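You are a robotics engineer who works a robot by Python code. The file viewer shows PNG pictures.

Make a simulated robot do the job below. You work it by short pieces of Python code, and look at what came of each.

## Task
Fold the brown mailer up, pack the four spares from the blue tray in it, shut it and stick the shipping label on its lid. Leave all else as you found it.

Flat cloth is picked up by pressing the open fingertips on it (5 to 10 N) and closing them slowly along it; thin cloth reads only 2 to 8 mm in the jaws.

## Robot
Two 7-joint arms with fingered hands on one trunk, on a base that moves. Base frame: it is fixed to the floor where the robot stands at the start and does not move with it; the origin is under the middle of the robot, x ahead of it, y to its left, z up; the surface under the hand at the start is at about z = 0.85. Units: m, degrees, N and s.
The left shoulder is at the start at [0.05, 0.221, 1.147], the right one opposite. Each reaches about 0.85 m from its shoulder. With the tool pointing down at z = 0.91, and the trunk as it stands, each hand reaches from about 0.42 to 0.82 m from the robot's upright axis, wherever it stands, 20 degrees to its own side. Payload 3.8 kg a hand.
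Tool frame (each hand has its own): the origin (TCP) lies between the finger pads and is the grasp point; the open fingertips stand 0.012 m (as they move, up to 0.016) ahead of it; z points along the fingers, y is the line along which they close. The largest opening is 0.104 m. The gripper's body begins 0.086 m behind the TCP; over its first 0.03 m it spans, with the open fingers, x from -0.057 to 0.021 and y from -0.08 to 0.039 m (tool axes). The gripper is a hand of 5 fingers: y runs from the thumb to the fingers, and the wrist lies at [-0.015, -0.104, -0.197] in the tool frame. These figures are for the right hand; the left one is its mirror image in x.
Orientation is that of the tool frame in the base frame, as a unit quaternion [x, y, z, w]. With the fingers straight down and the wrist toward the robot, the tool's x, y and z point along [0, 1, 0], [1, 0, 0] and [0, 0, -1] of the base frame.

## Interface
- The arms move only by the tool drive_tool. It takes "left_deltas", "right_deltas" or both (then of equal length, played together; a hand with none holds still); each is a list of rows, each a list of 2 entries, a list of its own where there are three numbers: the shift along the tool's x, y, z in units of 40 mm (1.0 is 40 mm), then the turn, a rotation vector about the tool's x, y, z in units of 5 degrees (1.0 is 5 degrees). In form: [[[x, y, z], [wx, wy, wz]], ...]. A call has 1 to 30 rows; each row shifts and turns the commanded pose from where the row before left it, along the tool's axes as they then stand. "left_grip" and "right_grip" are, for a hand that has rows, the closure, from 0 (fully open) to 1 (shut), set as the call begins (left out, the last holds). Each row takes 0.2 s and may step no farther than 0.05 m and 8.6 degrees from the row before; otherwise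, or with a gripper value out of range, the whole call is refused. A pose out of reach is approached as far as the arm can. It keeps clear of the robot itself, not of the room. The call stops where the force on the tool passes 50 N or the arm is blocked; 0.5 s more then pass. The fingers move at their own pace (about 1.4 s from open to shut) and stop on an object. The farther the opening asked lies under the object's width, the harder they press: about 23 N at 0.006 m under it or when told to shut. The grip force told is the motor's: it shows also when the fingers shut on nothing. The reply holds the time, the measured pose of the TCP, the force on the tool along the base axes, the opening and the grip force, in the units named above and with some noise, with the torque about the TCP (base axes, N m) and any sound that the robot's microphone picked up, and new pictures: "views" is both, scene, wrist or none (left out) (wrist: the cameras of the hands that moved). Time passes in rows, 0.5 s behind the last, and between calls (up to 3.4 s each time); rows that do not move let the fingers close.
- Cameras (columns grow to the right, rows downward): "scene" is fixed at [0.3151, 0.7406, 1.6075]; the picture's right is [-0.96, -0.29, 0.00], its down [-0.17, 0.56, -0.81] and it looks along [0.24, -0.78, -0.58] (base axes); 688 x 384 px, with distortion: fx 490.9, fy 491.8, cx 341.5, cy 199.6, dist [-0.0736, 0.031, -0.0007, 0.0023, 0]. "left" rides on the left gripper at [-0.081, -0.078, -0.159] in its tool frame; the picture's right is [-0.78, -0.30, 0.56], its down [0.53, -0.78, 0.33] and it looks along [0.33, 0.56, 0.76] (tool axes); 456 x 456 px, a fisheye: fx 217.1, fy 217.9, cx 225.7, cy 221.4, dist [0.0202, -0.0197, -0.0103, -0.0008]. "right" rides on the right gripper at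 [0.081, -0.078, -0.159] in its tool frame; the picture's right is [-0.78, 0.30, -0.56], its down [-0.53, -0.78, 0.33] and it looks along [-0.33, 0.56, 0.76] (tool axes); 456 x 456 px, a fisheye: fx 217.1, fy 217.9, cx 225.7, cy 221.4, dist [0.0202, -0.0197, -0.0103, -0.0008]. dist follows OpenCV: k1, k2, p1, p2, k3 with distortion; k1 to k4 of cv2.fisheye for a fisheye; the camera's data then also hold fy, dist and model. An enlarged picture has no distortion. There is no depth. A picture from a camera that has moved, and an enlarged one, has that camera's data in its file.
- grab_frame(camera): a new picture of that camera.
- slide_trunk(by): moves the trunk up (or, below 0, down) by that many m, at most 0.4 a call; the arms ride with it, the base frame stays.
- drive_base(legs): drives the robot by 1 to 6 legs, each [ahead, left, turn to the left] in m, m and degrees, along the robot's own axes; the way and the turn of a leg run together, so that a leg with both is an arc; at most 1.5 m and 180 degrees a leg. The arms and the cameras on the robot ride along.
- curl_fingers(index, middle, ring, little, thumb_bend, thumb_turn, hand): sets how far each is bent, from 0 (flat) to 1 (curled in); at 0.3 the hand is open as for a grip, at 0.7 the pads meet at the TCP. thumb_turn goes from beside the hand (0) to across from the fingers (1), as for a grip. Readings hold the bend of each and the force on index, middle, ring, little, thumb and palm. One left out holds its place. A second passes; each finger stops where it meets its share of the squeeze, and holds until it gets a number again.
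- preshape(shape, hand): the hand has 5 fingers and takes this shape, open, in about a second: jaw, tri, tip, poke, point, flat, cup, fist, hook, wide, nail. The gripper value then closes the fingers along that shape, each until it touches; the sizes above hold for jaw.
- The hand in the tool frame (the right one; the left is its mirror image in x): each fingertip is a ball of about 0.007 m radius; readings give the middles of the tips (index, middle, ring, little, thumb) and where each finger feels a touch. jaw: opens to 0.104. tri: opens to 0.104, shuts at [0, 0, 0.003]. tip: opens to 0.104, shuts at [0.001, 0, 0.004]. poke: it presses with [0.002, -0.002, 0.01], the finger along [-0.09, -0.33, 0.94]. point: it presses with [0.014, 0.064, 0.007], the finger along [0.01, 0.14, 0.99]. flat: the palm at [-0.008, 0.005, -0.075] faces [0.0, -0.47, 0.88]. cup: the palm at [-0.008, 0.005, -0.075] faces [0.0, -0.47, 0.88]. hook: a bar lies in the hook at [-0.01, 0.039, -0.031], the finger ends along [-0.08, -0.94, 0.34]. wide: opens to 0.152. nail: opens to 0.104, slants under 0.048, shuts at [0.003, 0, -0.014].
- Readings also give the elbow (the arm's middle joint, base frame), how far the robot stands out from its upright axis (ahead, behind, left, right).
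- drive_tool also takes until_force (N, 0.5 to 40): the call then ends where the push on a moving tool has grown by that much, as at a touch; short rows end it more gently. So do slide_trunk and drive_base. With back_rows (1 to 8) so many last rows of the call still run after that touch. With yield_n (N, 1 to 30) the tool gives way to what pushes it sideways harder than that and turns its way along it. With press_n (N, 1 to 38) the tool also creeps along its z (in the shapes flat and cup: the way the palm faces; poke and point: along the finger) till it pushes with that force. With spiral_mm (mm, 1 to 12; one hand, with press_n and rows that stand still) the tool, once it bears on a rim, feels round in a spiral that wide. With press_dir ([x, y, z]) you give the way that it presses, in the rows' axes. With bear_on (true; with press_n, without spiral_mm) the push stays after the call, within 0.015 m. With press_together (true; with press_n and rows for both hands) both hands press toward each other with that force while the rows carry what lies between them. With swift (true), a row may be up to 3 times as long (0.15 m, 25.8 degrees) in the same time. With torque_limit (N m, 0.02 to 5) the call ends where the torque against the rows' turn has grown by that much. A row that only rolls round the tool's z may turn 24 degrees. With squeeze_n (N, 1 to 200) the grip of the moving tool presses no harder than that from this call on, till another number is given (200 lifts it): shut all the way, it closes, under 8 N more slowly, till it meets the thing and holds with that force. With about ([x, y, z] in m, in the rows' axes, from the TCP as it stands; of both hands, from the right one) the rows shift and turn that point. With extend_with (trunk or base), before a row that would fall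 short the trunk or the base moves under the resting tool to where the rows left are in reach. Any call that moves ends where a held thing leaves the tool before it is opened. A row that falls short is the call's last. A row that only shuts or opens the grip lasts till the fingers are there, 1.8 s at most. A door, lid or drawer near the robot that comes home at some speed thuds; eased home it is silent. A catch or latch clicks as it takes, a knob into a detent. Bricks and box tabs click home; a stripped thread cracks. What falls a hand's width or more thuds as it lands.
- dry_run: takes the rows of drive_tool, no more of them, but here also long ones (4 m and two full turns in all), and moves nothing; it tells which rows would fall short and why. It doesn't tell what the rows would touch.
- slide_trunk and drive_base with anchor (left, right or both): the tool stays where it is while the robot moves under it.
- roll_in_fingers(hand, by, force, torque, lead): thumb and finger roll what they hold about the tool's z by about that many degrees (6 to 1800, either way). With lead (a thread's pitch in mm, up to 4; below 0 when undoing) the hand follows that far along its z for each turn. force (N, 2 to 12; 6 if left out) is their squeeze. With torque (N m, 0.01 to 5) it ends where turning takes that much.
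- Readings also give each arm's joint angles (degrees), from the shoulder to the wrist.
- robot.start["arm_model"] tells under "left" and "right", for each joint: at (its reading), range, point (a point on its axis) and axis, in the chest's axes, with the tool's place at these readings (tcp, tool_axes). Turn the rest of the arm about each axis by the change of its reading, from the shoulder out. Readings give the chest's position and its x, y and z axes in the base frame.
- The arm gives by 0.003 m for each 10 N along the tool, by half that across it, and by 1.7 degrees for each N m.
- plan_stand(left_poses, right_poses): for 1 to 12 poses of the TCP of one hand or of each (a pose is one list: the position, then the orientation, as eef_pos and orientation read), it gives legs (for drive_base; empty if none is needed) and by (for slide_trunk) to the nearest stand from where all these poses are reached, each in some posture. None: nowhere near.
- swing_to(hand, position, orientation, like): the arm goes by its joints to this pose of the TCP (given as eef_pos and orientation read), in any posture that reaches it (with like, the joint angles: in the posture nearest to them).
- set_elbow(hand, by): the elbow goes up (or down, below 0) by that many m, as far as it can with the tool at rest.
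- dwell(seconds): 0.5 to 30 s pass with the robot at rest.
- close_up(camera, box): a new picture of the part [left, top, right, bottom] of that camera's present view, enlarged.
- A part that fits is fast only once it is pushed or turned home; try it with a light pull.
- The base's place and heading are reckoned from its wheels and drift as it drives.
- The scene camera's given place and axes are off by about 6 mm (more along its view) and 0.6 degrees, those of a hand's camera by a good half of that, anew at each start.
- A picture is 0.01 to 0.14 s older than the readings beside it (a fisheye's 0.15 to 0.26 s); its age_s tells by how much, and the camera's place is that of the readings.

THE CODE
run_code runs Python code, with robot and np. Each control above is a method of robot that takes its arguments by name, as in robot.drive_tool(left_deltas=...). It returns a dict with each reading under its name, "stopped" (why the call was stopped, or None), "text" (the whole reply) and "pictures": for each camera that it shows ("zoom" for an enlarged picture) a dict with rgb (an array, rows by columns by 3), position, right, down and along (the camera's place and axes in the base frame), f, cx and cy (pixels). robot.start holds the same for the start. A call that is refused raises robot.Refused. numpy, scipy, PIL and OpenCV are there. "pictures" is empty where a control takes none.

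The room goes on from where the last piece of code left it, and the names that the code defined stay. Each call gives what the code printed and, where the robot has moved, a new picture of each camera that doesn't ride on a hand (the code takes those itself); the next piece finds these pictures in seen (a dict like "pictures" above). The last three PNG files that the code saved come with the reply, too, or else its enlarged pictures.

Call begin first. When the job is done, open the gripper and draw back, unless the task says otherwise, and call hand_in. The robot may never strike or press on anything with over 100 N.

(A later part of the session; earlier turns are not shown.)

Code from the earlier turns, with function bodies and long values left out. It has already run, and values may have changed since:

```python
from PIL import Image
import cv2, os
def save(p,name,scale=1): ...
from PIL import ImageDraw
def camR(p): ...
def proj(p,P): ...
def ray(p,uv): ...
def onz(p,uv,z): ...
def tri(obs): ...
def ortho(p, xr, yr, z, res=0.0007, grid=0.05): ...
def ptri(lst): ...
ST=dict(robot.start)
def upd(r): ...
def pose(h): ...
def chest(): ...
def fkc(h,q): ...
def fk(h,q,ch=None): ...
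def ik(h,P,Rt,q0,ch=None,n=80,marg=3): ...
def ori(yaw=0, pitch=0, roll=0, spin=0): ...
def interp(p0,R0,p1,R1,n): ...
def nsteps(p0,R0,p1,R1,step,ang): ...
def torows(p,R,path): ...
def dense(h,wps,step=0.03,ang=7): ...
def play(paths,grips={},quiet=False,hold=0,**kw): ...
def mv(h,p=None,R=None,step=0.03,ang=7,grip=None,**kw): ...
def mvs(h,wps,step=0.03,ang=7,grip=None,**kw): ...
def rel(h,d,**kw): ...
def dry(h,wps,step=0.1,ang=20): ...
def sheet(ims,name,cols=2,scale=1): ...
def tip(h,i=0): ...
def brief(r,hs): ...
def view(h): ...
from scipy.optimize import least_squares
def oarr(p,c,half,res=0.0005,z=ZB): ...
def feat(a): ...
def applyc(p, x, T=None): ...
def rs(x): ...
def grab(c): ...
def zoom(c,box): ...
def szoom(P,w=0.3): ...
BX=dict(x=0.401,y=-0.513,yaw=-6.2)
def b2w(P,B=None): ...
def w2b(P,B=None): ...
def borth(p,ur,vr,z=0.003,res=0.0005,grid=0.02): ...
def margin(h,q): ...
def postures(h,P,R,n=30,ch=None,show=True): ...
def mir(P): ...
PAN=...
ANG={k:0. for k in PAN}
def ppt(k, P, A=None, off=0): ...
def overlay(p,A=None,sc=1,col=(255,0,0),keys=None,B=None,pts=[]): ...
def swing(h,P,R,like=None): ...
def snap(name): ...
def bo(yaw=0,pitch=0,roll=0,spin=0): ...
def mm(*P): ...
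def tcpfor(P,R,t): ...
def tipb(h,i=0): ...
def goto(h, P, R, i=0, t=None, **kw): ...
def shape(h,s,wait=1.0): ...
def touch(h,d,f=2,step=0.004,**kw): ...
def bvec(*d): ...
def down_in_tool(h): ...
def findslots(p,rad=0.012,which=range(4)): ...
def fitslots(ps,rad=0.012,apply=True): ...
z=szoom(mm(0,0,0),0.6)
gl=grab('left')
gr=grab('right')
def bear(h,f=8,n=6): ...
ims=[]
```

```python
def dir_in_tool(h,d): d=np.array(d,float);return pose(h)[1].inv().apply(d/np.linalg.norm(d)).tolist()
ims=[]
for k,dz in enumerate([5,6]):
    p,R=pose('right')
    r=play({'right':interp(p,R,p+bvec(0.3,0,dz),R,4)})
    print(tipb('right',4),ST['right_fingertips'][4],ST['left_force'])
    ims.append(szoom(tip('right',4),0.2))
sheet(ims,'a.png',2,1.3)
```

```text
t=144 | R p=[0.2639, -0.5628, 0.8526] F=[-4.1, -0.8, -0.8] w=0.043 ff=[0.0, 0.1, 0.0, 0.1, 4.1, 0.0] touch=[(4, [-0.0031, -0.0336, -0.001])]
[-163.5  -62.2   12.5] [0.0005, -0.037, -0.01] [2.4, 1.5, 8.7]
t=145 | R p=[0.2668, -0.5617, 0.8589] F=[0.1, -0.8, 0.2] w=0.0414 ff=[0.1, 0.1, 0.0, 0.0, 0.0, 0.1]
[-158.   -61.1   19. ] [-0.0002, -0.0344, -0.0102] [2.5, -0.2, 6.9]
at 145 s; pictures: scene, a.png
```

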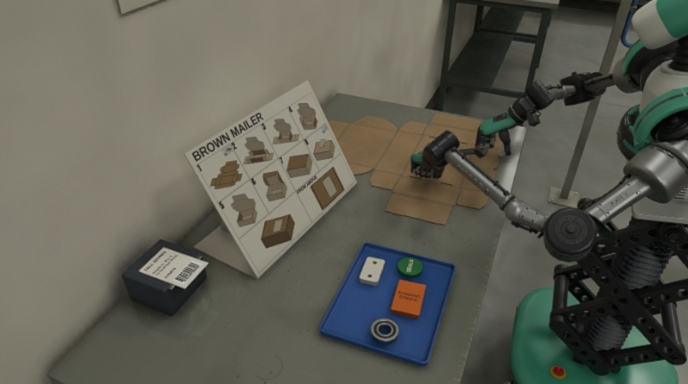

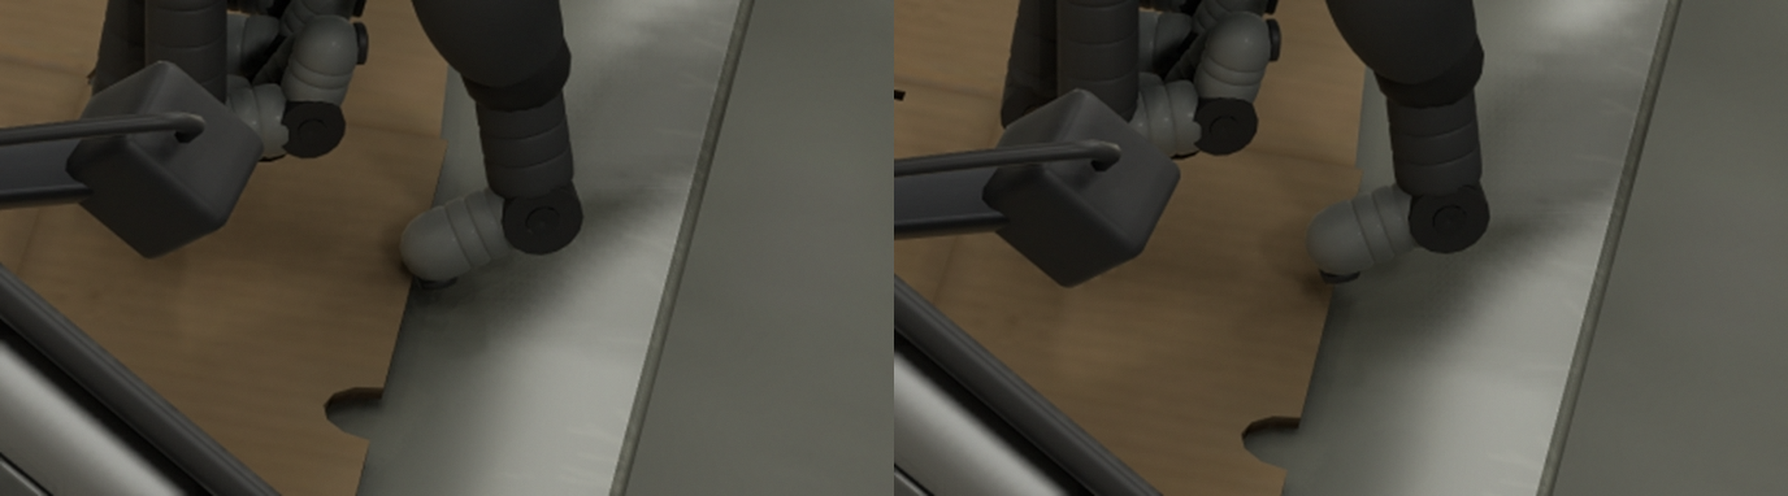

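```python
goto('right',mm(-176,-60,18),None,i=4,quiet=True);touch('right',[0,0,-0.015],2)
fitslots([szoom(mm(0,0,0),0.6),grab('left'),grab('right')]);print(tipb('right',4))
ims=[szoom(tip('right',4),0.2)]
for k,du in enumerate([8,3,3]):
    p,R=pose('right')
    r=play({'right':interp(p,R,p+bvec(du,0,0),R,max(2,du//2))},hold=1,press_n=2,press_dir=down_in_tool('right'))
    print(tipb('right',4),ST['right_fingertips'][4],ST['left_force'])
    ims.append(szoom(tip('right',4),0.2))
    if abs(ST['right_force'][0])>5:break
sheet(ims,'a.png',2,1.3)
```

```text
t=148 | R p=[0.2479, -0.5591, 0.848] F=[0.4, 1.1, -0.4] w=0.0411 ff=[0.0, 0.0, 0.0, 0.0, 0.2, 0.0] touch=[(4, [-0.0029, -0.0307, -0.0023])] || stopped in row 4 (right hand): the force on the tool changed by as much as was asked; the commanded pose now lies on the row's line, as far along as the tool got
slots 6 [ 0.4001 -0.5179 -4.4112] res [ 1.8  1.4  0.9  2.2 -0.4 -1.2  0.1 -0.4 -0.3  0.4 -3.2 -3.4]
[-182.3  -57.6    8.6]
t=149 | R p=[0.255, -0.561, 0.8488] F=[-2.1, 0.3, 3.7] w=0.0413 ff=[0.1, 0.1, 0.0, 0.1, 3.1, 0.1] touch=[(4, [-0.0029, -0.0313, -0.0022])]
[-175.1  -59.     9.4] [0.0004, -0.0341, -0.0106] [1.6, 0.4, 8.1]
t=150 | R p=[0.2599, -0.5607, 0.8478] F=[-0.4, -0.2, 3.3] w=0.0409 ff=[0.0, 0.0, 0.2, 0.0, 2.3, 0.0] touch=[(4, [-0.0029, -0.0312, -0.0021])]
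[-170.2  -58.3    8.4] [0.0004, -0.0341, -0.0106] [2.0, 1.2, 8.7]
t=151 | R p=[0.2616, -0.5612, 0.8488] F=[0.5, -1.0, 1.0] w=0.0416 ff=[0.1, 0.0, 0.0, 0.1, 0.8, 0.0] touch=[(4, [-0.0023, -0.0294, -0.0047])]
[-168.5  -58.6    9.4] [0.0004, -0.0341, -0.0106] [1.8, 0.8, 8.4]
at 151 s; pictures: scene, a.png
```

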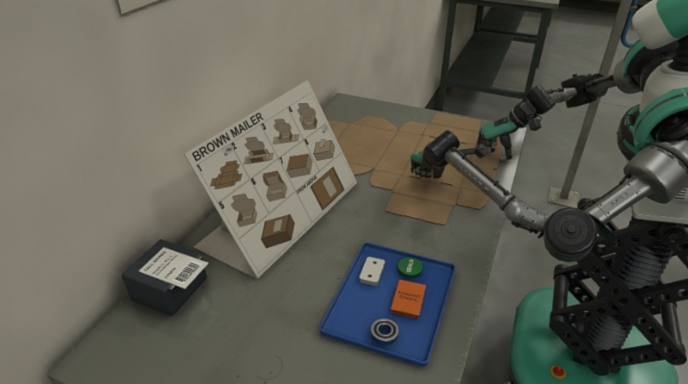

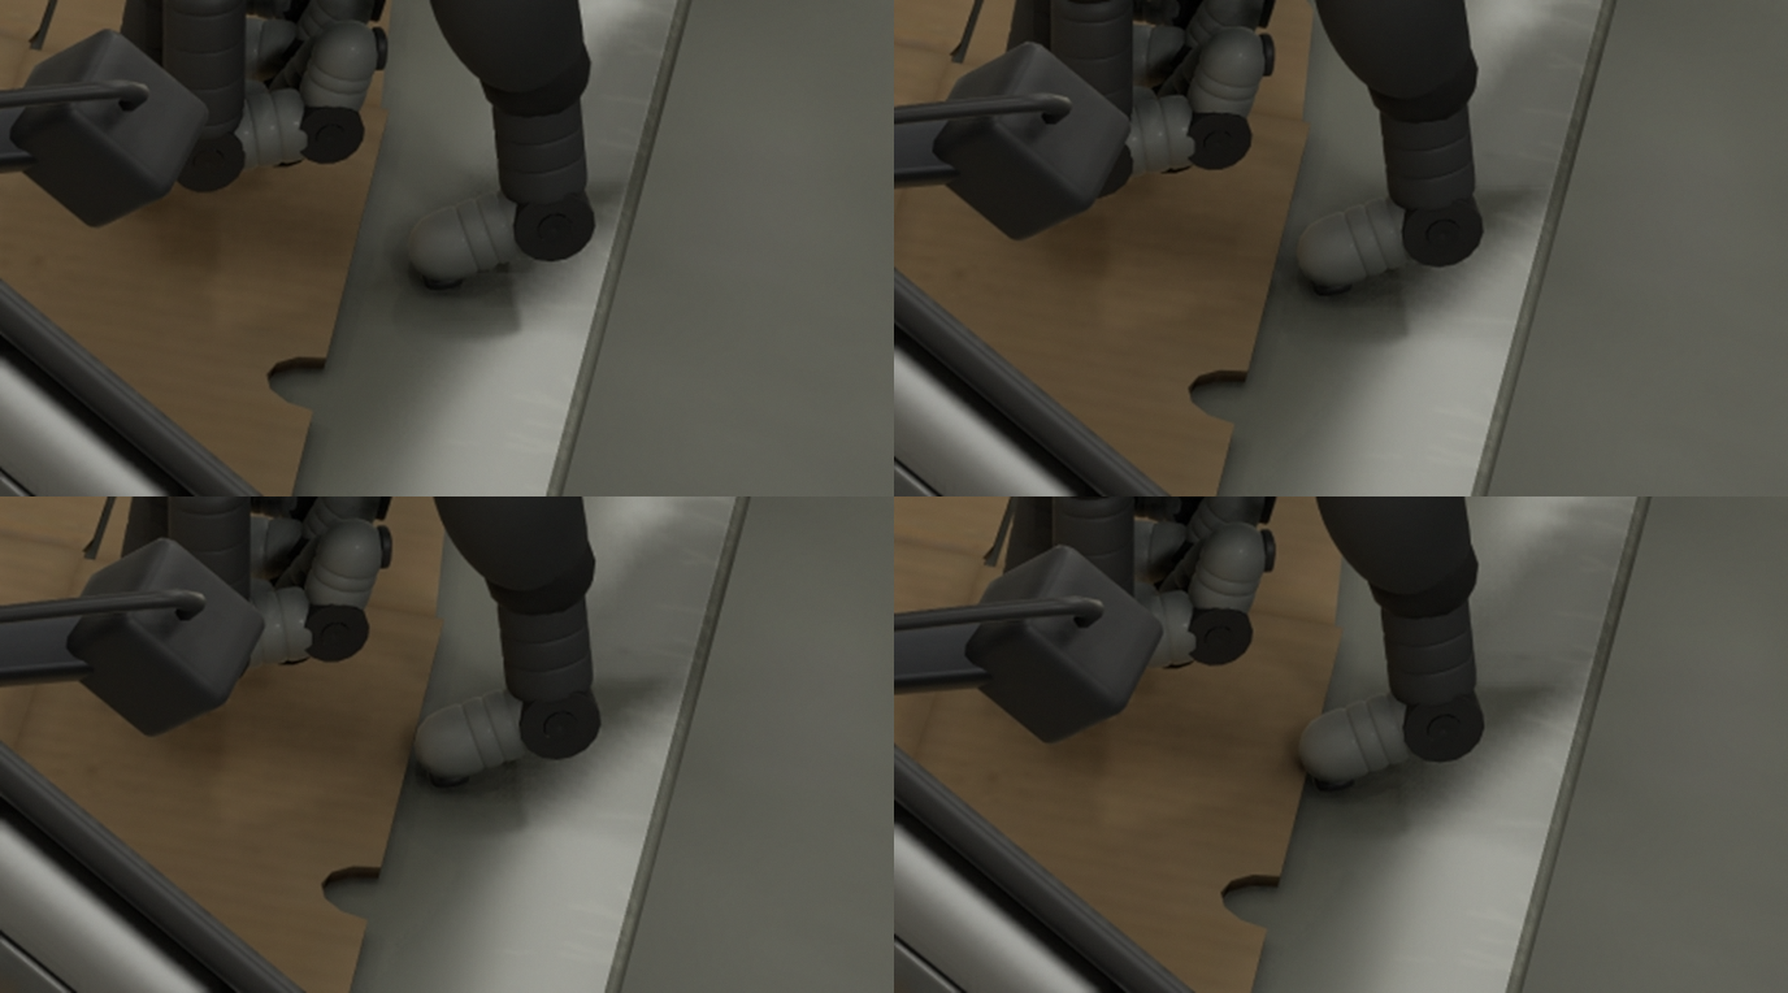

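```python
p,R=pose('right');mvs('right',[(p+bvec(-8,0,2),None),(p+bvec(-8,0,50),None)],quiet=True)
rel('left',[0,0,0.05],quiet=True)
play({'left':dense('left',[(mm(20,235,70),bo(-10,-10))]),'right':dense('right',[(mm(20,-235,70),bo(10,-10))])})
shape('left','nail',0);shape('right','nail',0.5)
play({'left':[],'right':[]},{'left':0.56,'right':0.56},hold=8,quiet=True)
print(ST['left_fingertips'],ST['right_fingertips'])
z=szoom(mm(0,0,0),0.7);gl=grab('left');gr=grab('right')
for p in(z,gl,gr):fitslots([p],apply=False)
fitslots([z,gl,gr])
for h,v in(('left',250),('right',-250)):
    goto(h,mm(97,v,40),bo(0,-10),quiet=True);goto(h,mm(97,v,17),bo(0,-10),quiet=True);touch(h,[0,0,-0.02],2);print(tipb(h),tipb(h,4),ST[h+'_joint angles'])
overlay(szoom(mm(0,0,0),0.7),sc=2).save('a.png');sheet([szoom(tip('left'),0.2),szoom(tip('right'),0.2)],'b.png',2,1.3)
```

```text
!! off by 0.0045 m 0.0 deg [55.2, 38.3, -36.2, 90.6, 78.0, -76.5, -34.2]
t=155 | L p=[0.4385, -0.2864, 0.9188] F=[-0.3, 0.1, 0.0] w=0.096 ff=[0.1, 0.0, 0.0, 0.0, 0.0, 0.1] | R p=[0.4038, -0.7554, 0.9215] F=[0.0, -0.1, -0.1] w=0.0415 ff=[0.0, 0.1, 0.1, 0.1, 0.1, 0.1]
[[-0.0012, 0.0298, -0.0138], [0.0094, -0.004, -0.0468], [0.0238, -0.0074, -0.0565], [0.0364, -0.0088, -0.0623], [-0.001, -0.0314, -0.0152]] [[0.0006, 0.0301, -0.0143], [-0.0093, -0.0041, -0.0475], [-0.0249, -0.0071, -0.0549], [-0.0361, -0.0077, -0.0614], [0.0019, -0.0299, -0.0143]]
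slots: too few 1
slots 2 [ 0.3999 -0.5157 -4.082 ] res [-0.  0.  0. -0.]
slots 2 [ 0.3989 -0.5176 -4.082 ] res [-0.  0.  0. -0.]
slots 5 [ 0.3994 -0.5172 -4.2466] res [ 0.1  2.5 -0.2 -1.7 -0.2 -1.4  0.1  0.3  0.1  0.5]
t=164 | L p=[0.4852, -0.2703, 0.8489] F=[-0.4, 0.2, 0.6] w=0.0459 ff=[0.4, 0.0, 0.1, 0.0, 0.0, 0.0] touch=[(0, [-0.0051, 0.0278, -0.0061])] || stopped in row 5 (left hand): the force on the tool changed by as much as was asked; the commanded pose now lies on the row's line, as far along as the tool got
[ 99.1 251.4   7.2] [ 39.1 251.4  19.4] [59.3, 35.9, -41.1, 78.5, 42.4, -79.4, 25.3]
t=167 | R p=[0.4458, -0.7714, 0.8487] F=[0.9, -0.7, 1.3] w=0.0454 ff=[1.3, 0.1, 0.1, 0.1, 0.0, 0.0] touch=[(0, [0.0049, 0.028, -0.0068])] || stopped in row 4 (right hand): the force on the tool changed by as much as was asked; the commanded pose now lies on the row's line, as far along as the tool got
[  97.2 -249.4    7.6] [  38.2 -248.1   18. ] [62.5, 36.9, -45.6, 76.1, 46.2, -76.4, 23.9]
at 167 s; pictures: scene, a.png, b.png
```

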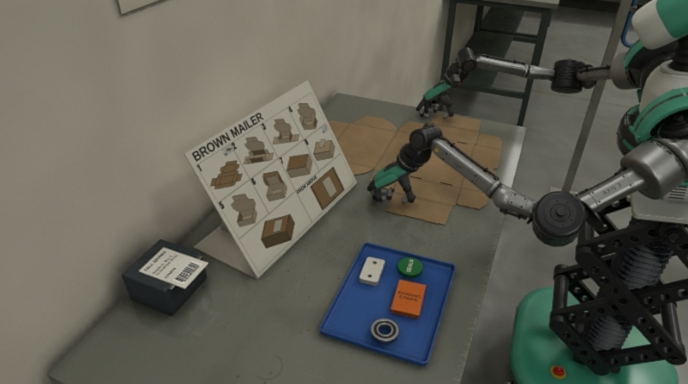

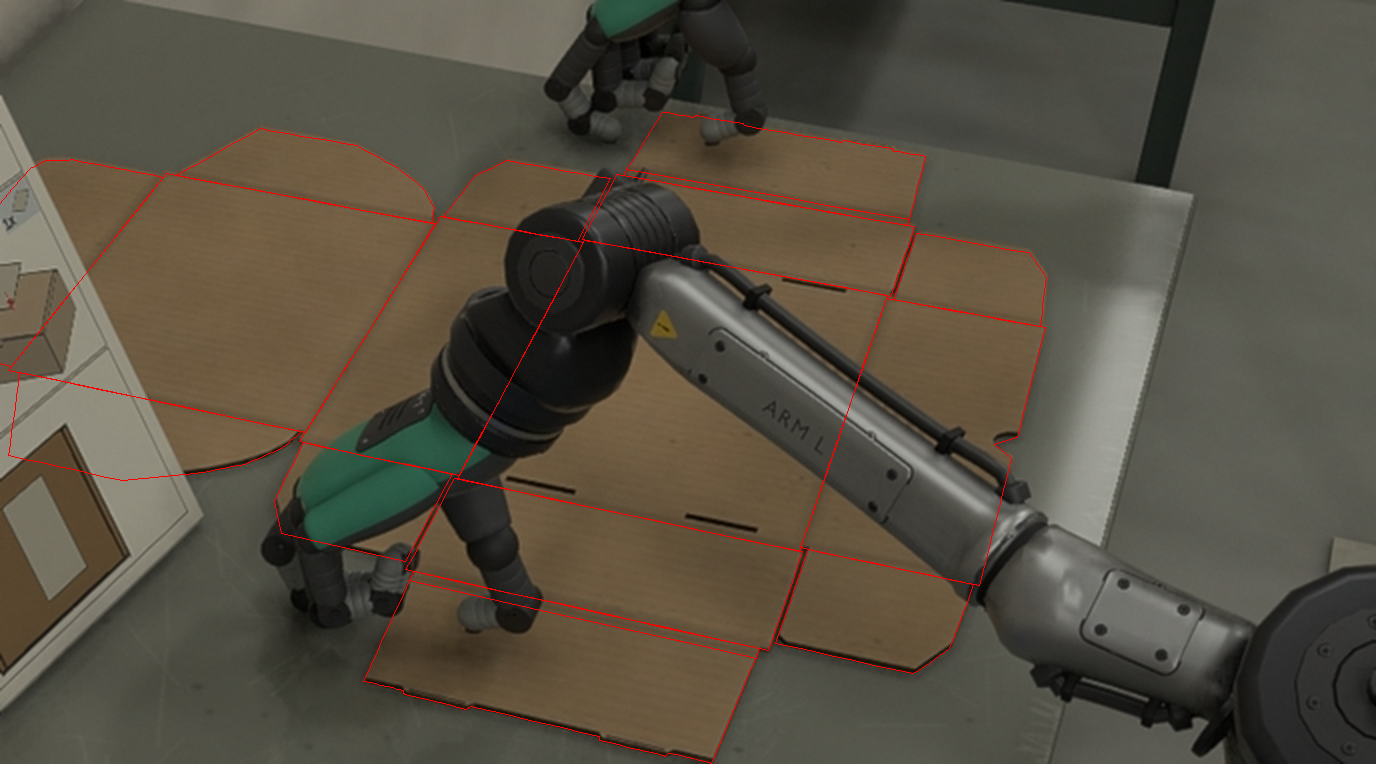

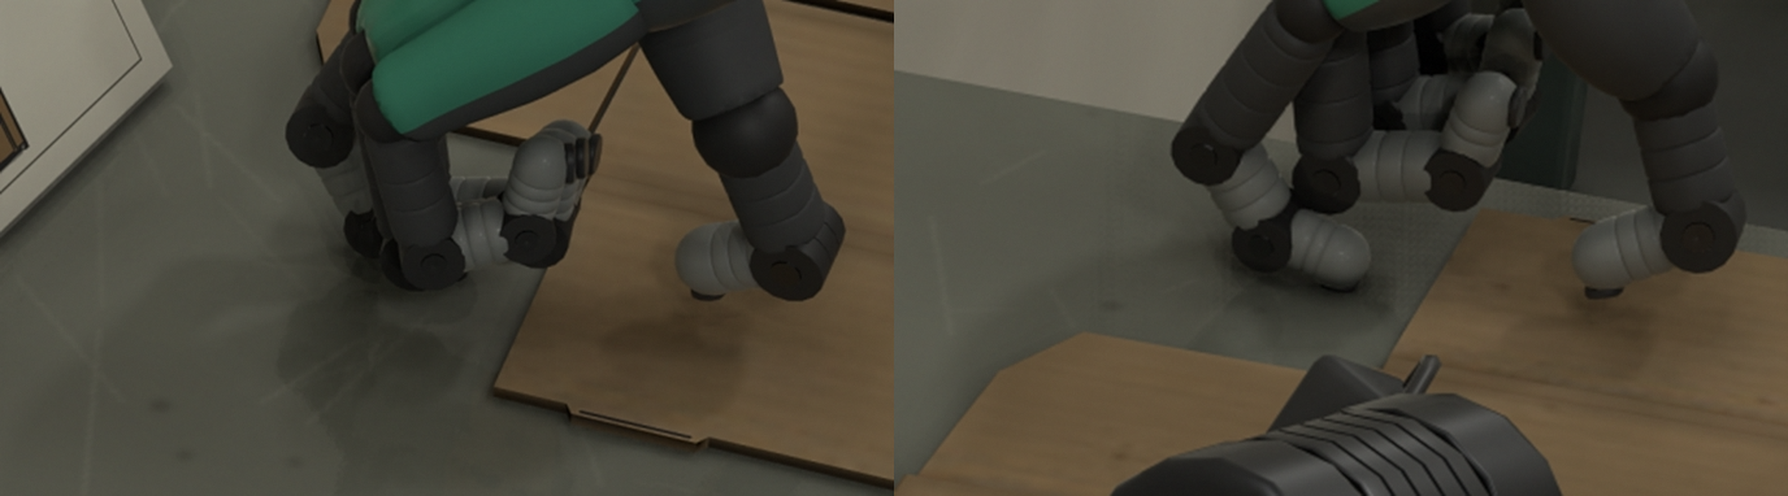

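```python
TB=dict(x=0.401,y=-0.513,yaw=-5.9)   # table frame: front edge u=-214, right edge v=-312
B2=dict(x=0.3274,y=-0.5097,yaw=-5.9);pa={}
for h,v in(('left',0.25),('right',-0.25)):
    p,R=pose(h);t=tip(h);d=b2w([0.084,v,0],B2)-t;d[2]=0
    pa[h]=interp(p,R,p+d,R,22)
play(pa,press_n=1.5,press_dir=down_in_tool('left'))
print(tipb('left'),tipb('right'))
ims=[szoom(tip('left'),0.2),szoom(tip('right'),0.2)]
play({h:dense(h,[(pose(h)[0]+bvec(10,0,2),None),(pose(h)[0]+bvec(10,0,70),None)]) for h in('left','right')})
BX.update(B2);z=szoom(mm(0,0,0),0.7);gl=grab('left');gr=grab('right');fitslots([z,gl,gr])
overlay(z,sc=2).save('a.png');sheet(ims,'b.png',2,1.3)
```

```text
t=172 | L p=[0.4046, -0.2659, 0.8484] F=[0.9, 0.7, 2.4] w=0.046 ff=[1.5, 0.0, 0.0, 0.1, 0.0, 0.0] touch=[(0, [-0.004, 0.0267, -0.007])] | R p=[0.3529, -0.7635, 0.849] F=[1.5, 0.1, 1.9] w=0.0457 ff=[1.4, 0.0, 0.0, 0.1, 0.0, 0.1] touch=[(0, [0.0032, 0.0256, -0.0071])]
[ 18.4 249.8   6.8] [   4.  -248.4    7.9]
t=173 | L p=[0.4153, -0.2695, 0.9184] F=[-0.4, -0.2, -1.1] w=0.0454 ff=[0.0, 0.0, 0.0, 0.0, 0.1, 0.0] | R p=[0.3621, -0.7644, 0.9174] F=[0.2, 0.6, 0.9] w=0.0454 ff=[0.1, 0.0, 0.1, 0.0, 0.0, 0.0]
slots 5 [ 0.3283 -0.5101 -5.3696] res [-1.9  2.   0.7 -1.4  0.1 -2.2 -0.4  0.7  0.6  0.3]
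at 173 s; pictures: scene, a.png, b.png
```

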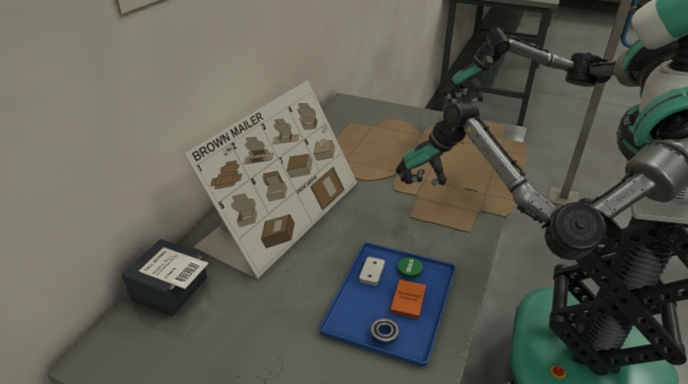

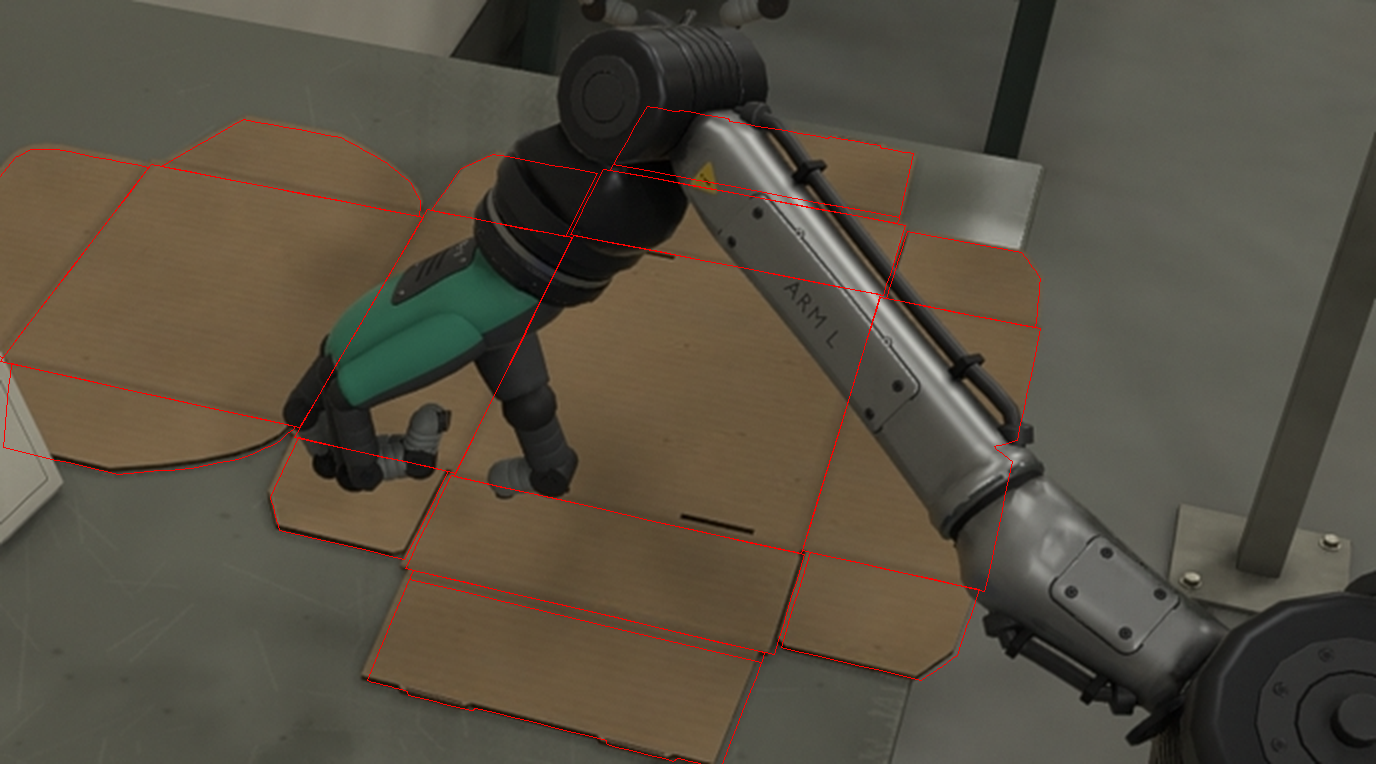

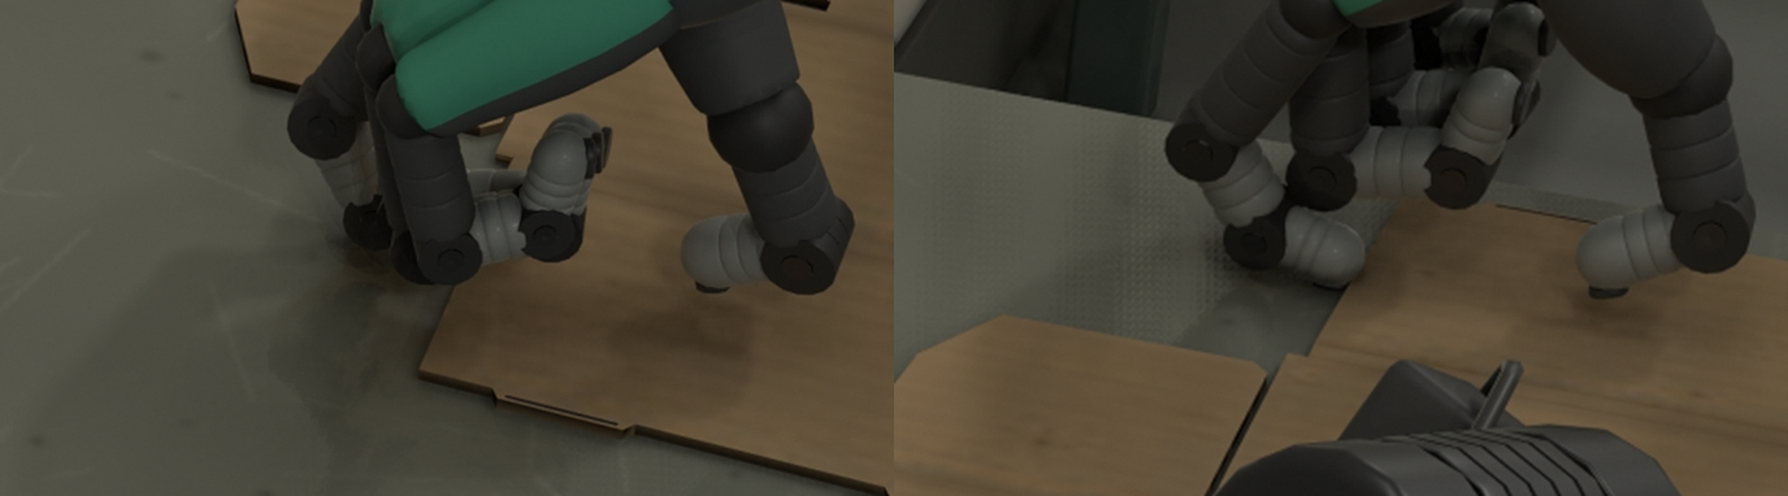

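```python
r=upd(robot.slide_trunk(by=0.12));brief(r,['left','right']);print(ST['chest position'],ST['chest axes'],ST['trunk travel left (down, up)'],ST['robot x, y, heading'])
shape('left','point',0)
def scoop(h,g=0.48):
    shape(h,'nail',0);play({h:[]},{h:g},hold=6,quiet=True)
    upd(robot.curl_fingers(index=1.0,hand=h));upd(robot.dwell(seconds=2))
scoop('right')
TH=ST['right_fingertips'][4]
for y in(0,20):
    R=bo(y);print(ik('right',tcpfor(mm(-180,-50,-15),R,TH),R,ST['right_joint angles']))
R=bo(-70,3);print(ik('left',tcpfor(mm(0,60,9),R,ST['left_fingertips'][0]),R,ST['left_joint angles']))
```

```text
t=175 | L p=[0.4144, -0.2667, 1.0372] F=[-0.1, 0.0, 0.8] w=0.0454 ff=[0.0, 0.0, 0.1, 0.0, 0.0, 0.0] | R p=[0.3632, -0.7646, 1.0358] F=[0.1, 0.1, -0.1] w=0.0454 ff=[0.0, 0.1, 0.1, 0.1, 0.0, 0.0]
[-0.1839, -0.4617, 1.2689] [[0.9951, -0.0914, -0.0381], [0.0914, 0.9958, 0.0], [0.038, -0.0035, 0.9993]] [-0.34, 0.116] [-0.1661, -0.4601, -5.1]
(array([ 12.534 ,  31.1515, -57.575 , 118.4734,  -7.6575, -79.1267,  63.9804]), np.float64(1.6724955853416554e-05))
(array([ 11.7946,  34.5122, -54.7124, 119.2628,   2.4924, -66.9609,  44.3272]), np.float64(0.00022047097332935297))
(array([ 30.7101,  33.5551, -36.7785,  85.4037,  71.864 , -63.6924, -49.7052]), np.float64(9.858206618408446e-05))
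at 183 s; pictures: scene
```

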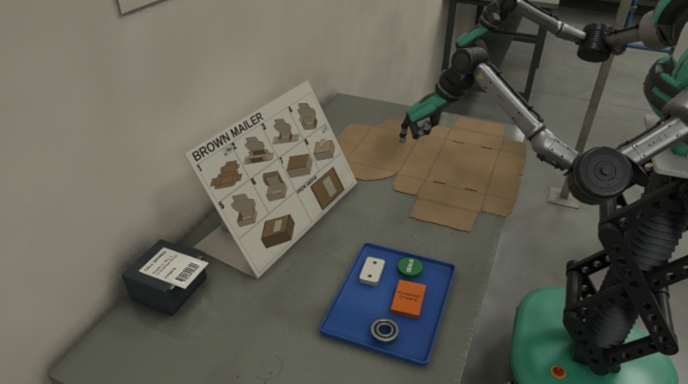

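```python
def hold(h,u,v,yaw,pitch=3,f=8,z0=60):
    goto(h,mm(u,v,z0),bo(yaw,pitch),quiet=True);goto(h,mm(u,v,17),bo(yaw,pitch),quiet=True);touch(h,[0,0,-0.015],2,quiet=True);bear(h,f);print('hold',tipb(h))
def ball(k,uv,A,side=-1,r=8): return b2w(ppt(k,uv,A,off=side*(r+1.5)))
def tpath(h,pts,i=0,R=None,step=0.01,ang=5,t=None,**kw):
    # pts: world points for the fingertip's centre, or (point, R)
    t=ST[h+'_fingertips'][i] if t is None else t;w=[]
    for P in pts:
        Rk=R or pose(h)[1]
        if isinstance(P,tuple):P,Rk=P
        w.append((tcpfor(P,Rk,t),Rk))
    return mvs(h,w,step=step,ang=ang,**kw)
fitslots([szoom(mm(0,0,0),0.6),grab('left'),grab('right')])
hold('left',10,60,-85)
Rr=bo(10)
tpath('right',[mm(-190,-55,80)],4,Rr,step=0.03,ang=7,quiet=True)
tpath('right',[mm(-188,-55,-15)],4,Rr,step=0.02);print(tipb('right',4))
tpath('right',[mm(-154,-55,-15)],4,Rr,step=0.006,until_force=4);print(tipb('right',4))
ims=[szoom(mm(-120,-40,30),0.35)]
for a0,a1 in((0,10),(10,25),(25,45)):
    tpath('right',[ball('F',(-81.5-71,-55),{'F':a}) for a in np.linspace(a0,a1,5)],4,Rr,hold=3);print(a1,tipb('right',4),ST.get('right_mean force'))
    ims.append(szoom(mm(-120,-40,30),0.35))
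sheet(ims,'a.png',2,1.3)
```

```text
slots 8 [ 0.3282 -0.5118 -5.9252] res [-0.3  0.4 -0.7  0.8 -0.1  0.4 -1.   0.8  0.3 -4.2  0.3 -3.8  0.4 -0.2  0.9  0.1]
t=188 | L p=[0.3616, -0.39, 0.856] F=[-0.1, 0.4, 1.6] w=0.0 ff=[1.6, 0.0, 0.0, 0.0, 0.0, 0.0] touch=[(0, [-0.0148, 0.0623, 0.006])] || stopped in row 4 (left hand): the force on the tool changed by as much as was asked; the commanded pose now lies on the row's line, as far along as the tool got
t=190 | L p=[0.3607, -0.3913, 0.853] F=[0.2, 2.1, 7.8] w=0.0 ff=[7.3, 0.0, 0.0, 0.0, 0.0, 0.0] touch=[(0, [-0.0144, 0.065, 0.005])]
hold [11.1 59.1  7.3]
t=195 | R p=[0.1714, -0.5444, 0.8306] F=[-2.8, -2.0, 14.3] w=0.0414 ff=[0.0, 14.8, 0.0, 0.1, 0.0, 0.0] touch=[(1, [-0.0131, 0.0313, -0.0225])]
[-186.2  -54.6  -10.1]
t=196 | R p=[0.1754, -0.5433, 0.829] F=[-0.8, 0.5, 1.6] w=0.0414 ff=[0.0, 1.7, 0.0, 0.0, 0.0, 0.1] touch=[(1, [-0.0107, 0.0253, -0.0216])] || stopped in row 2 (right hand): the force on the tool changed by as much as was asked; the commanded pose now lies on the row's line, as far along as the tool got
[-182.4  -53.   -12. ]
t=198 | R p=[0.2048, -0.5489, 0.8439] F=[-0.6, -0.2, -3.4] w=0.0419 ff=[0.1, 0.1, 0.1, 0.0, 2.5, 0.0] touch=[(4, [-0.0028, -0.0421, -0.0207])]
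10 [-152.3  -55.6    4. ] [-0.74, 0.17, -2.44]
t=200 | R p=[0.206, -0.5483, 0.8624] F=[-0.6, -0.7, -2.5] w=0.0417 ff=[0.0, 0.0, 0.0, 0.0, 3.0, 0.0] touch=[(4, [-0.002, -0.0413, -0.0199])]
25 [-151.1  -54.9   22.5] [-1.37, -0.54, -3.45]
t=202 | R p=[0.2195, -0.5483, 0.8851] F=[-3.2, -2.1, -2.5] w=0.0425 ff=[0.0, 0.0, 0.0, 0.0, 4.2, 0.0] touch=[(4, [-0.0014, -0.0385, -0.0175])]
45 [-140.3  -55.3   44.6] [-3.22, -1.79, -2.88]
at 202 s; pictures: scene, a.png
```

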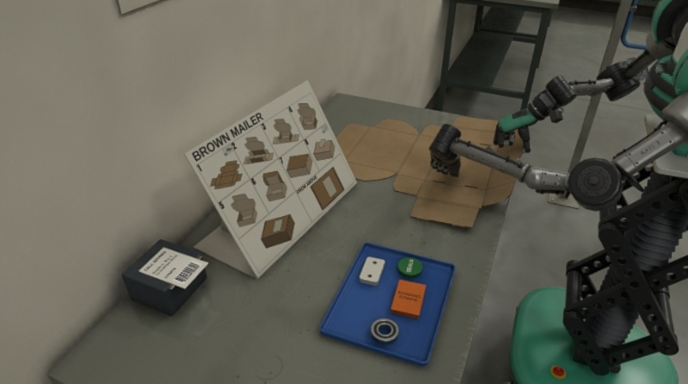

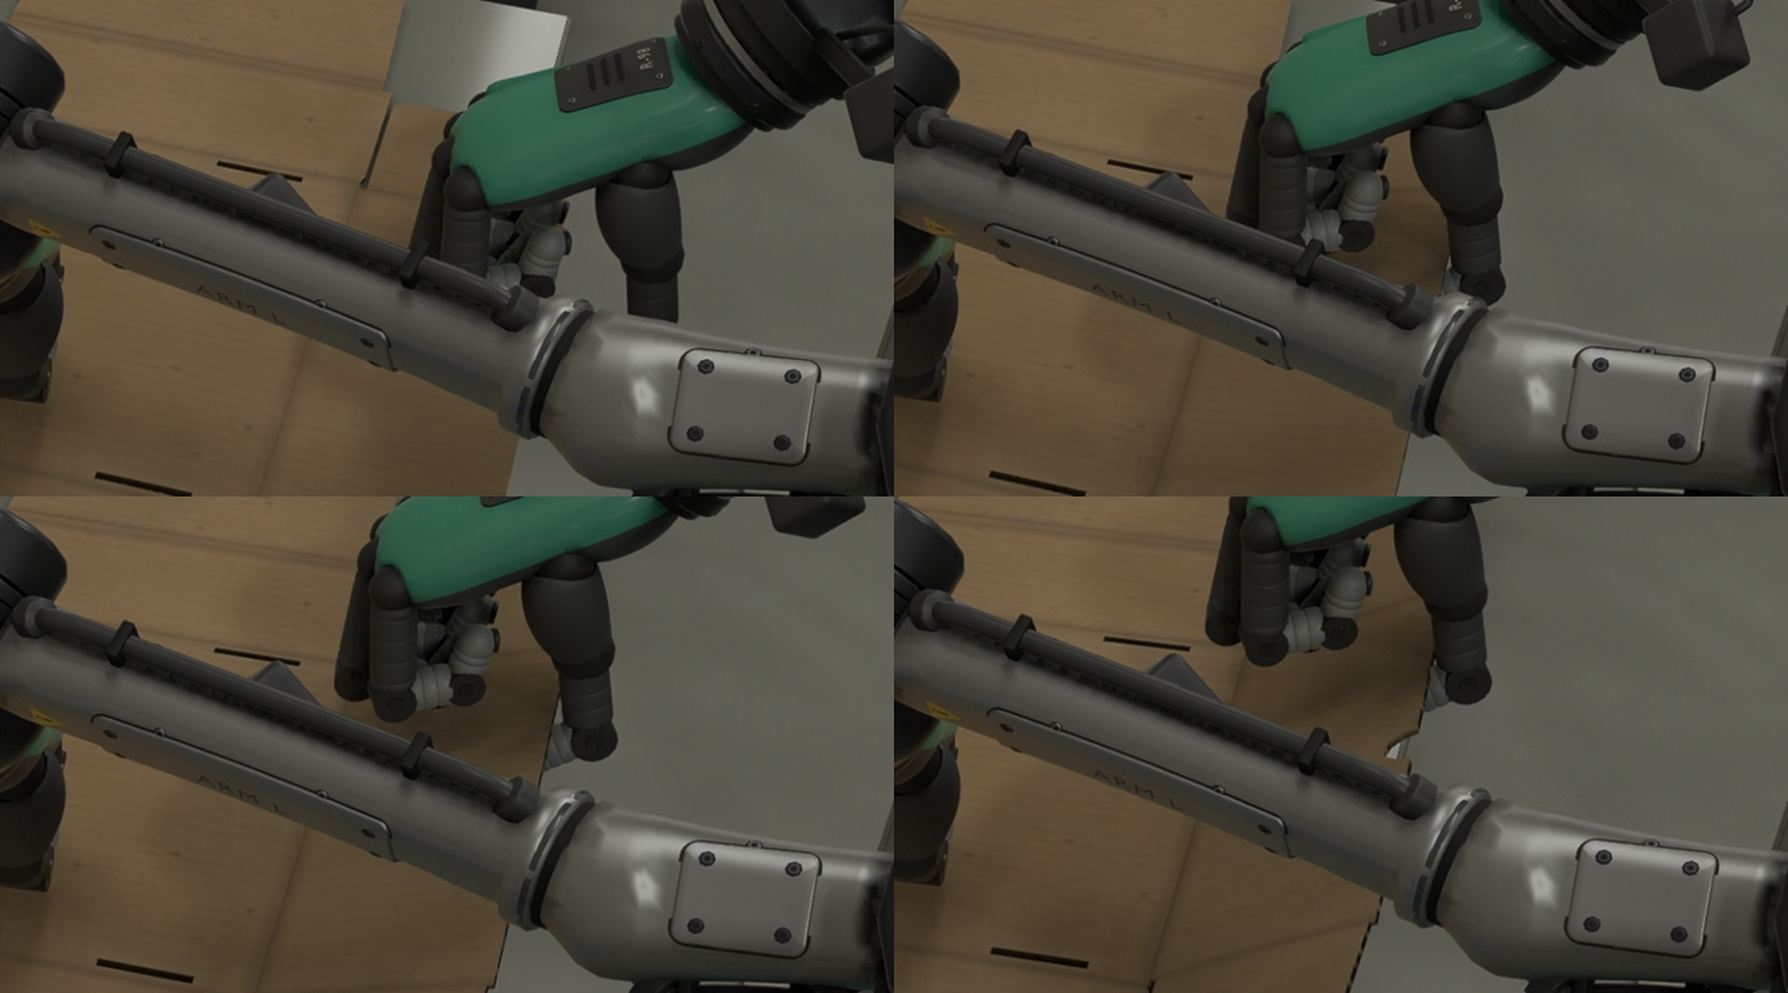

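```python
tpath('right',[ball('F',(-81.5-71,-55),{'F':a}) for a in (35,25,15)]+[mm(-185,-55,12),mm(-190,-55,60)],4,Rr)
z=szoom(mm(-60,0,30),0.5);gl=grab('left');gr=grab('right');fitslots([z,gl,gr])
def multi(p,k,angs,keys,sc=2,A={}):
    im=Image.fromarray(p['rgb']).resize((int(p['rgb'].shape[1]*sc),int(p['rgb'].shape[0]*sc)),Image.LANCZOS);d=ImageDraw.Draw(im)
    cols=[(255,0,0),(0,255,0),(0,128,255),(255,255,0),(255,0,255)]
    for a,c in zip(angs,cols):
        for kk in keys:
            X=b2w(ppt(kk,PAN[kk][3],{**A,k:a}));X=np.vstack([X,X[:1]])
            for a_,b_ in zip(X[:-1],X[1:]):
                uv=(proj(p,np.linspace(a_,b_,8))+.5)*sc-.5
                if np.abs(uv).max()<5000:d.line([tuple(x) for x in uv],fill=c)
    return im
multi(z,'F',[15,25,35],['F','FL','FR']).save('a.png');sheet([multi(g,'F',[15,25,35],['F','FL','FR']) for g in(gl,gr)],'b.png')
```

```text
t=206 | R p=[0.1694, -0.5446, 0.9004] F=[-0.3, 0.7, -0.4] w=0.0414 ff=[0.0, 0.0, 0.1, 0.0, 0.1, 0.0]
slots 7 [ 0.3309 -0.5091 -5.2307] res [ 1.2  2.3  0.4  3.3 -0.3  3.4 -0.1 -0.6  1.5 -3.8 -1.  -3.5 -2.5 -0.4]
at 205 s; pictures: scene, a.png, b.png
```

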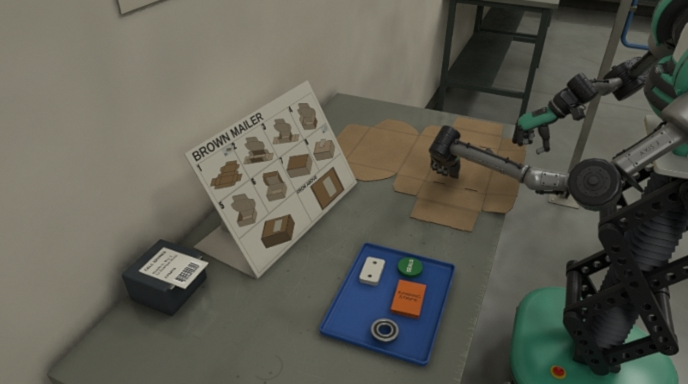

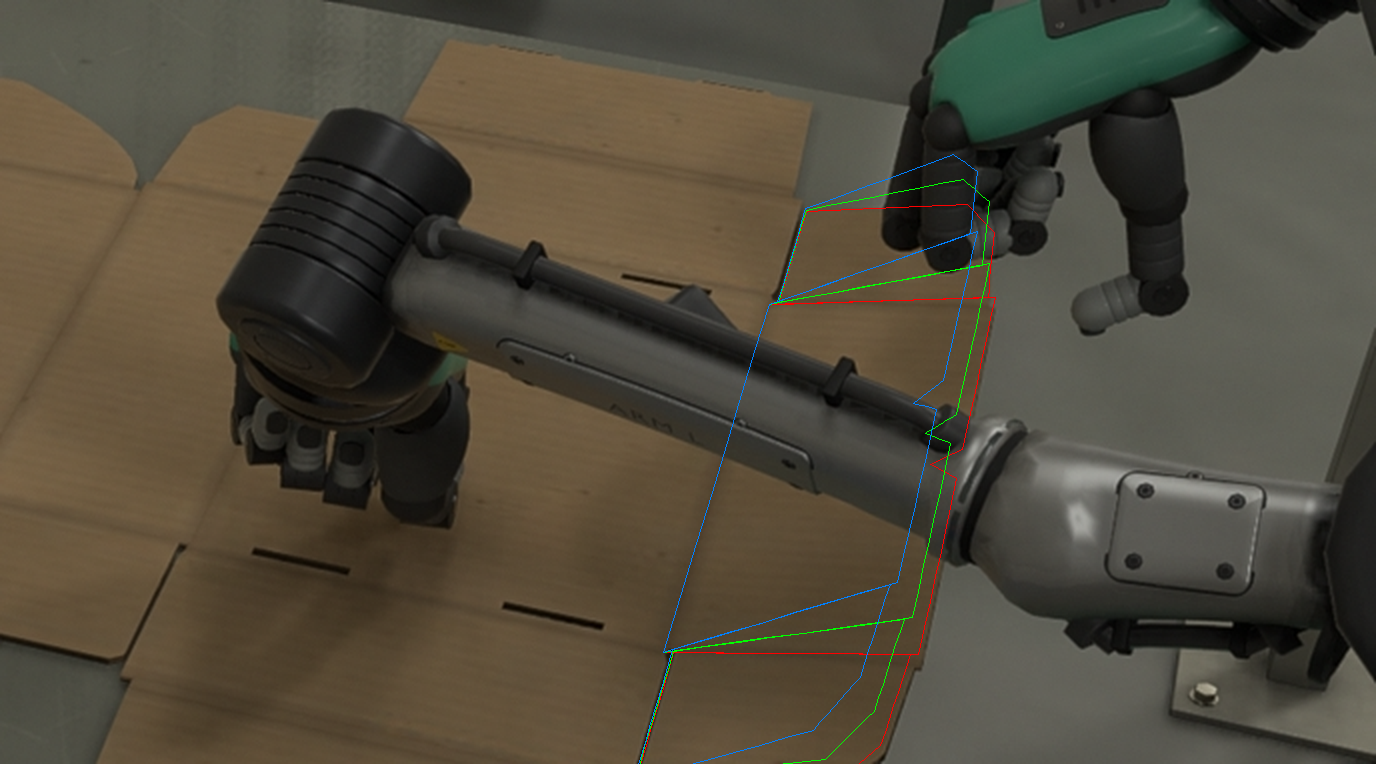

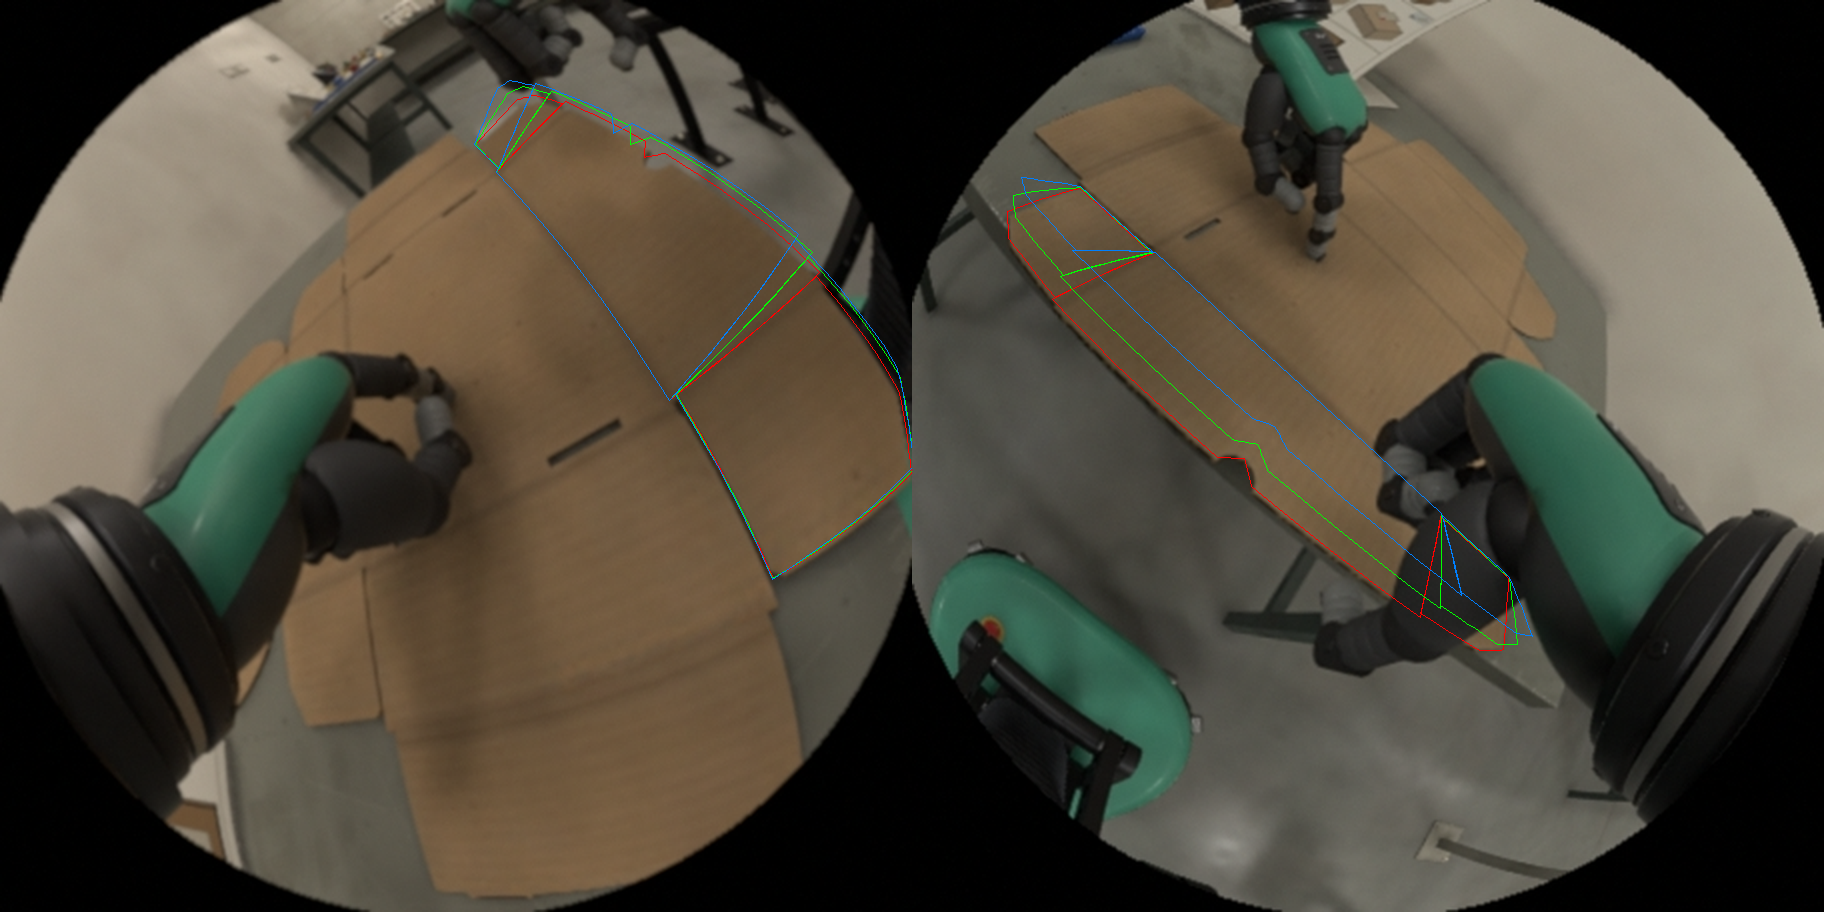

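```python
ANG['F']=13
rel('left',[0,0,0.02],quiet=True)
z=szoom(mm(0,0,30),0.5);fitslots([z])
hold('left',22,62,-88,f=12,z0=30)
Rr=bo(5,5);V=22
tpath('right',[mm(-190,V,60),mm(-186,V,6),mm(-155,V,5)],4,Rr,step=0.02,quiet=True);print(tipb('right',4))
def arc(h,k,r0,uvf,angs,i,R=None,side=-1,A={},rad=8,**kw):
    pts=[]
    for a in angs:
        P=ball(k,uvf(r0(a) if callable(r0) else r0),{**A,k:a},side,rad)
        pts.append((P,R(a)) if callable(R) else P)
    return tpath(h,pts,i,None if callable(R) else R,**kw)
for a0,a1 in((15,60),(60,90),(90,110),(110,125)):
    r=arc('right','F',lambda a:np.interp(a,[15,60],[71,68]),lambda r:(-81.5-r,V),np.arange(a0,a1+1,5),4,Rr,hold=3);print(a1,tipb('right',4),ST.get('right_mean force'),ST['left_force'])
    if r['stopped']:break
z=szoom(mm(-60,0,30),0.5);gl=grab('left');gr=grab('right')
multi(z,'F',[115,125],['F','FL','FR']).save('a.png');sheet([multi(g,'F',[115,125],['F','FL','FR']) for g in(gl,gr)],'b.png')
```

```text
slots 2 [ 0.3309 -0.5119 -4.8917] res [ 0.5 -0.  -0.5  0. ]
t=209 | L p=[0.3762, -0.3896, 0.8548] F=[-0.2, -0.2, 0.3] w=0.0 ff=[0.9, 0.1, 0.0, 0.1, 0.0, 0.1] touch=[(0, [-0.0137, 0.0632, 0.0067])] || stopped in row 4 (left hand): the force on the tool changed by as much as was asked; the commanded pose now lies on the row's line, as far along as the tool got
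t=211 | L p=[0.3761, -0.3898, 0.8517] F=[0.3, 3.8, 10.4] w=0.0 ff=[11.4, 0.1, 0.1, 0.0, 0.0, 0.0] touch=[(0, [-0.0157, 0.0652, 0.0042])]
hold [22.9 61.2  8.2]
[-154.8   22.1    5.7]
t=216 | R p=[0.2445, -0.4789, 0.8977] F=[-4.3, -0.7, -2.7] w=0.0432 ff=[0.1, 0.0, 0.1, 0.1, 4.4, 0.1] touch=[(4, [-0.0011, -0.0313, -0.012])]
60 [-126.9   21.8   54.8] [-3.33, -0.96, -3.26] [1.3, 0.1, 11.8]
t=218 | R p=[0.2817, -0.482, 0.9113] F=[-3.9, -0.3, -1.7] w=0.0428 ff=[0.1, 0.0, 0.0, 0.0, 3.5, 0.0] touch=[(4, [-0.0002, -0.0312, -0.0094])]
90 [-89.5  22.4  67.3] [-3.7, -0.19, -2.04] [2.0, -0.2, 11.9]
t=220 | R p=[0.3015, -0.4831, 0.9157] F=[-3.4, 0.0, -1.2] w=0.0425 ff=[0.0, 0.0, 0.1, 0.0, 3.3, 0.1] touch=[(4, [-0.0009, -0.0323, -0.0039])]
110 [-68.7  23.6  72. ] [-3.75, 0.1, -0.88] [0.6, -0.1, 12.1]
t=221 | R p=[0.3212, -0.4877, 0.9061] F=[-4.0, 1.5, 1.9] w=0.0423 ff=[0.0, 0.1, 0.0, 0.1, 4.2, 0.1] touch=[(4, [-0.0022, -0.0331, -0.0011])]
125 [-49.9  21.7  62.6] [-3.92, 1.91, 1.1] [2.6, 1.1, 11.8]
at 221 s; pictures: scene, a.png, b.png
```

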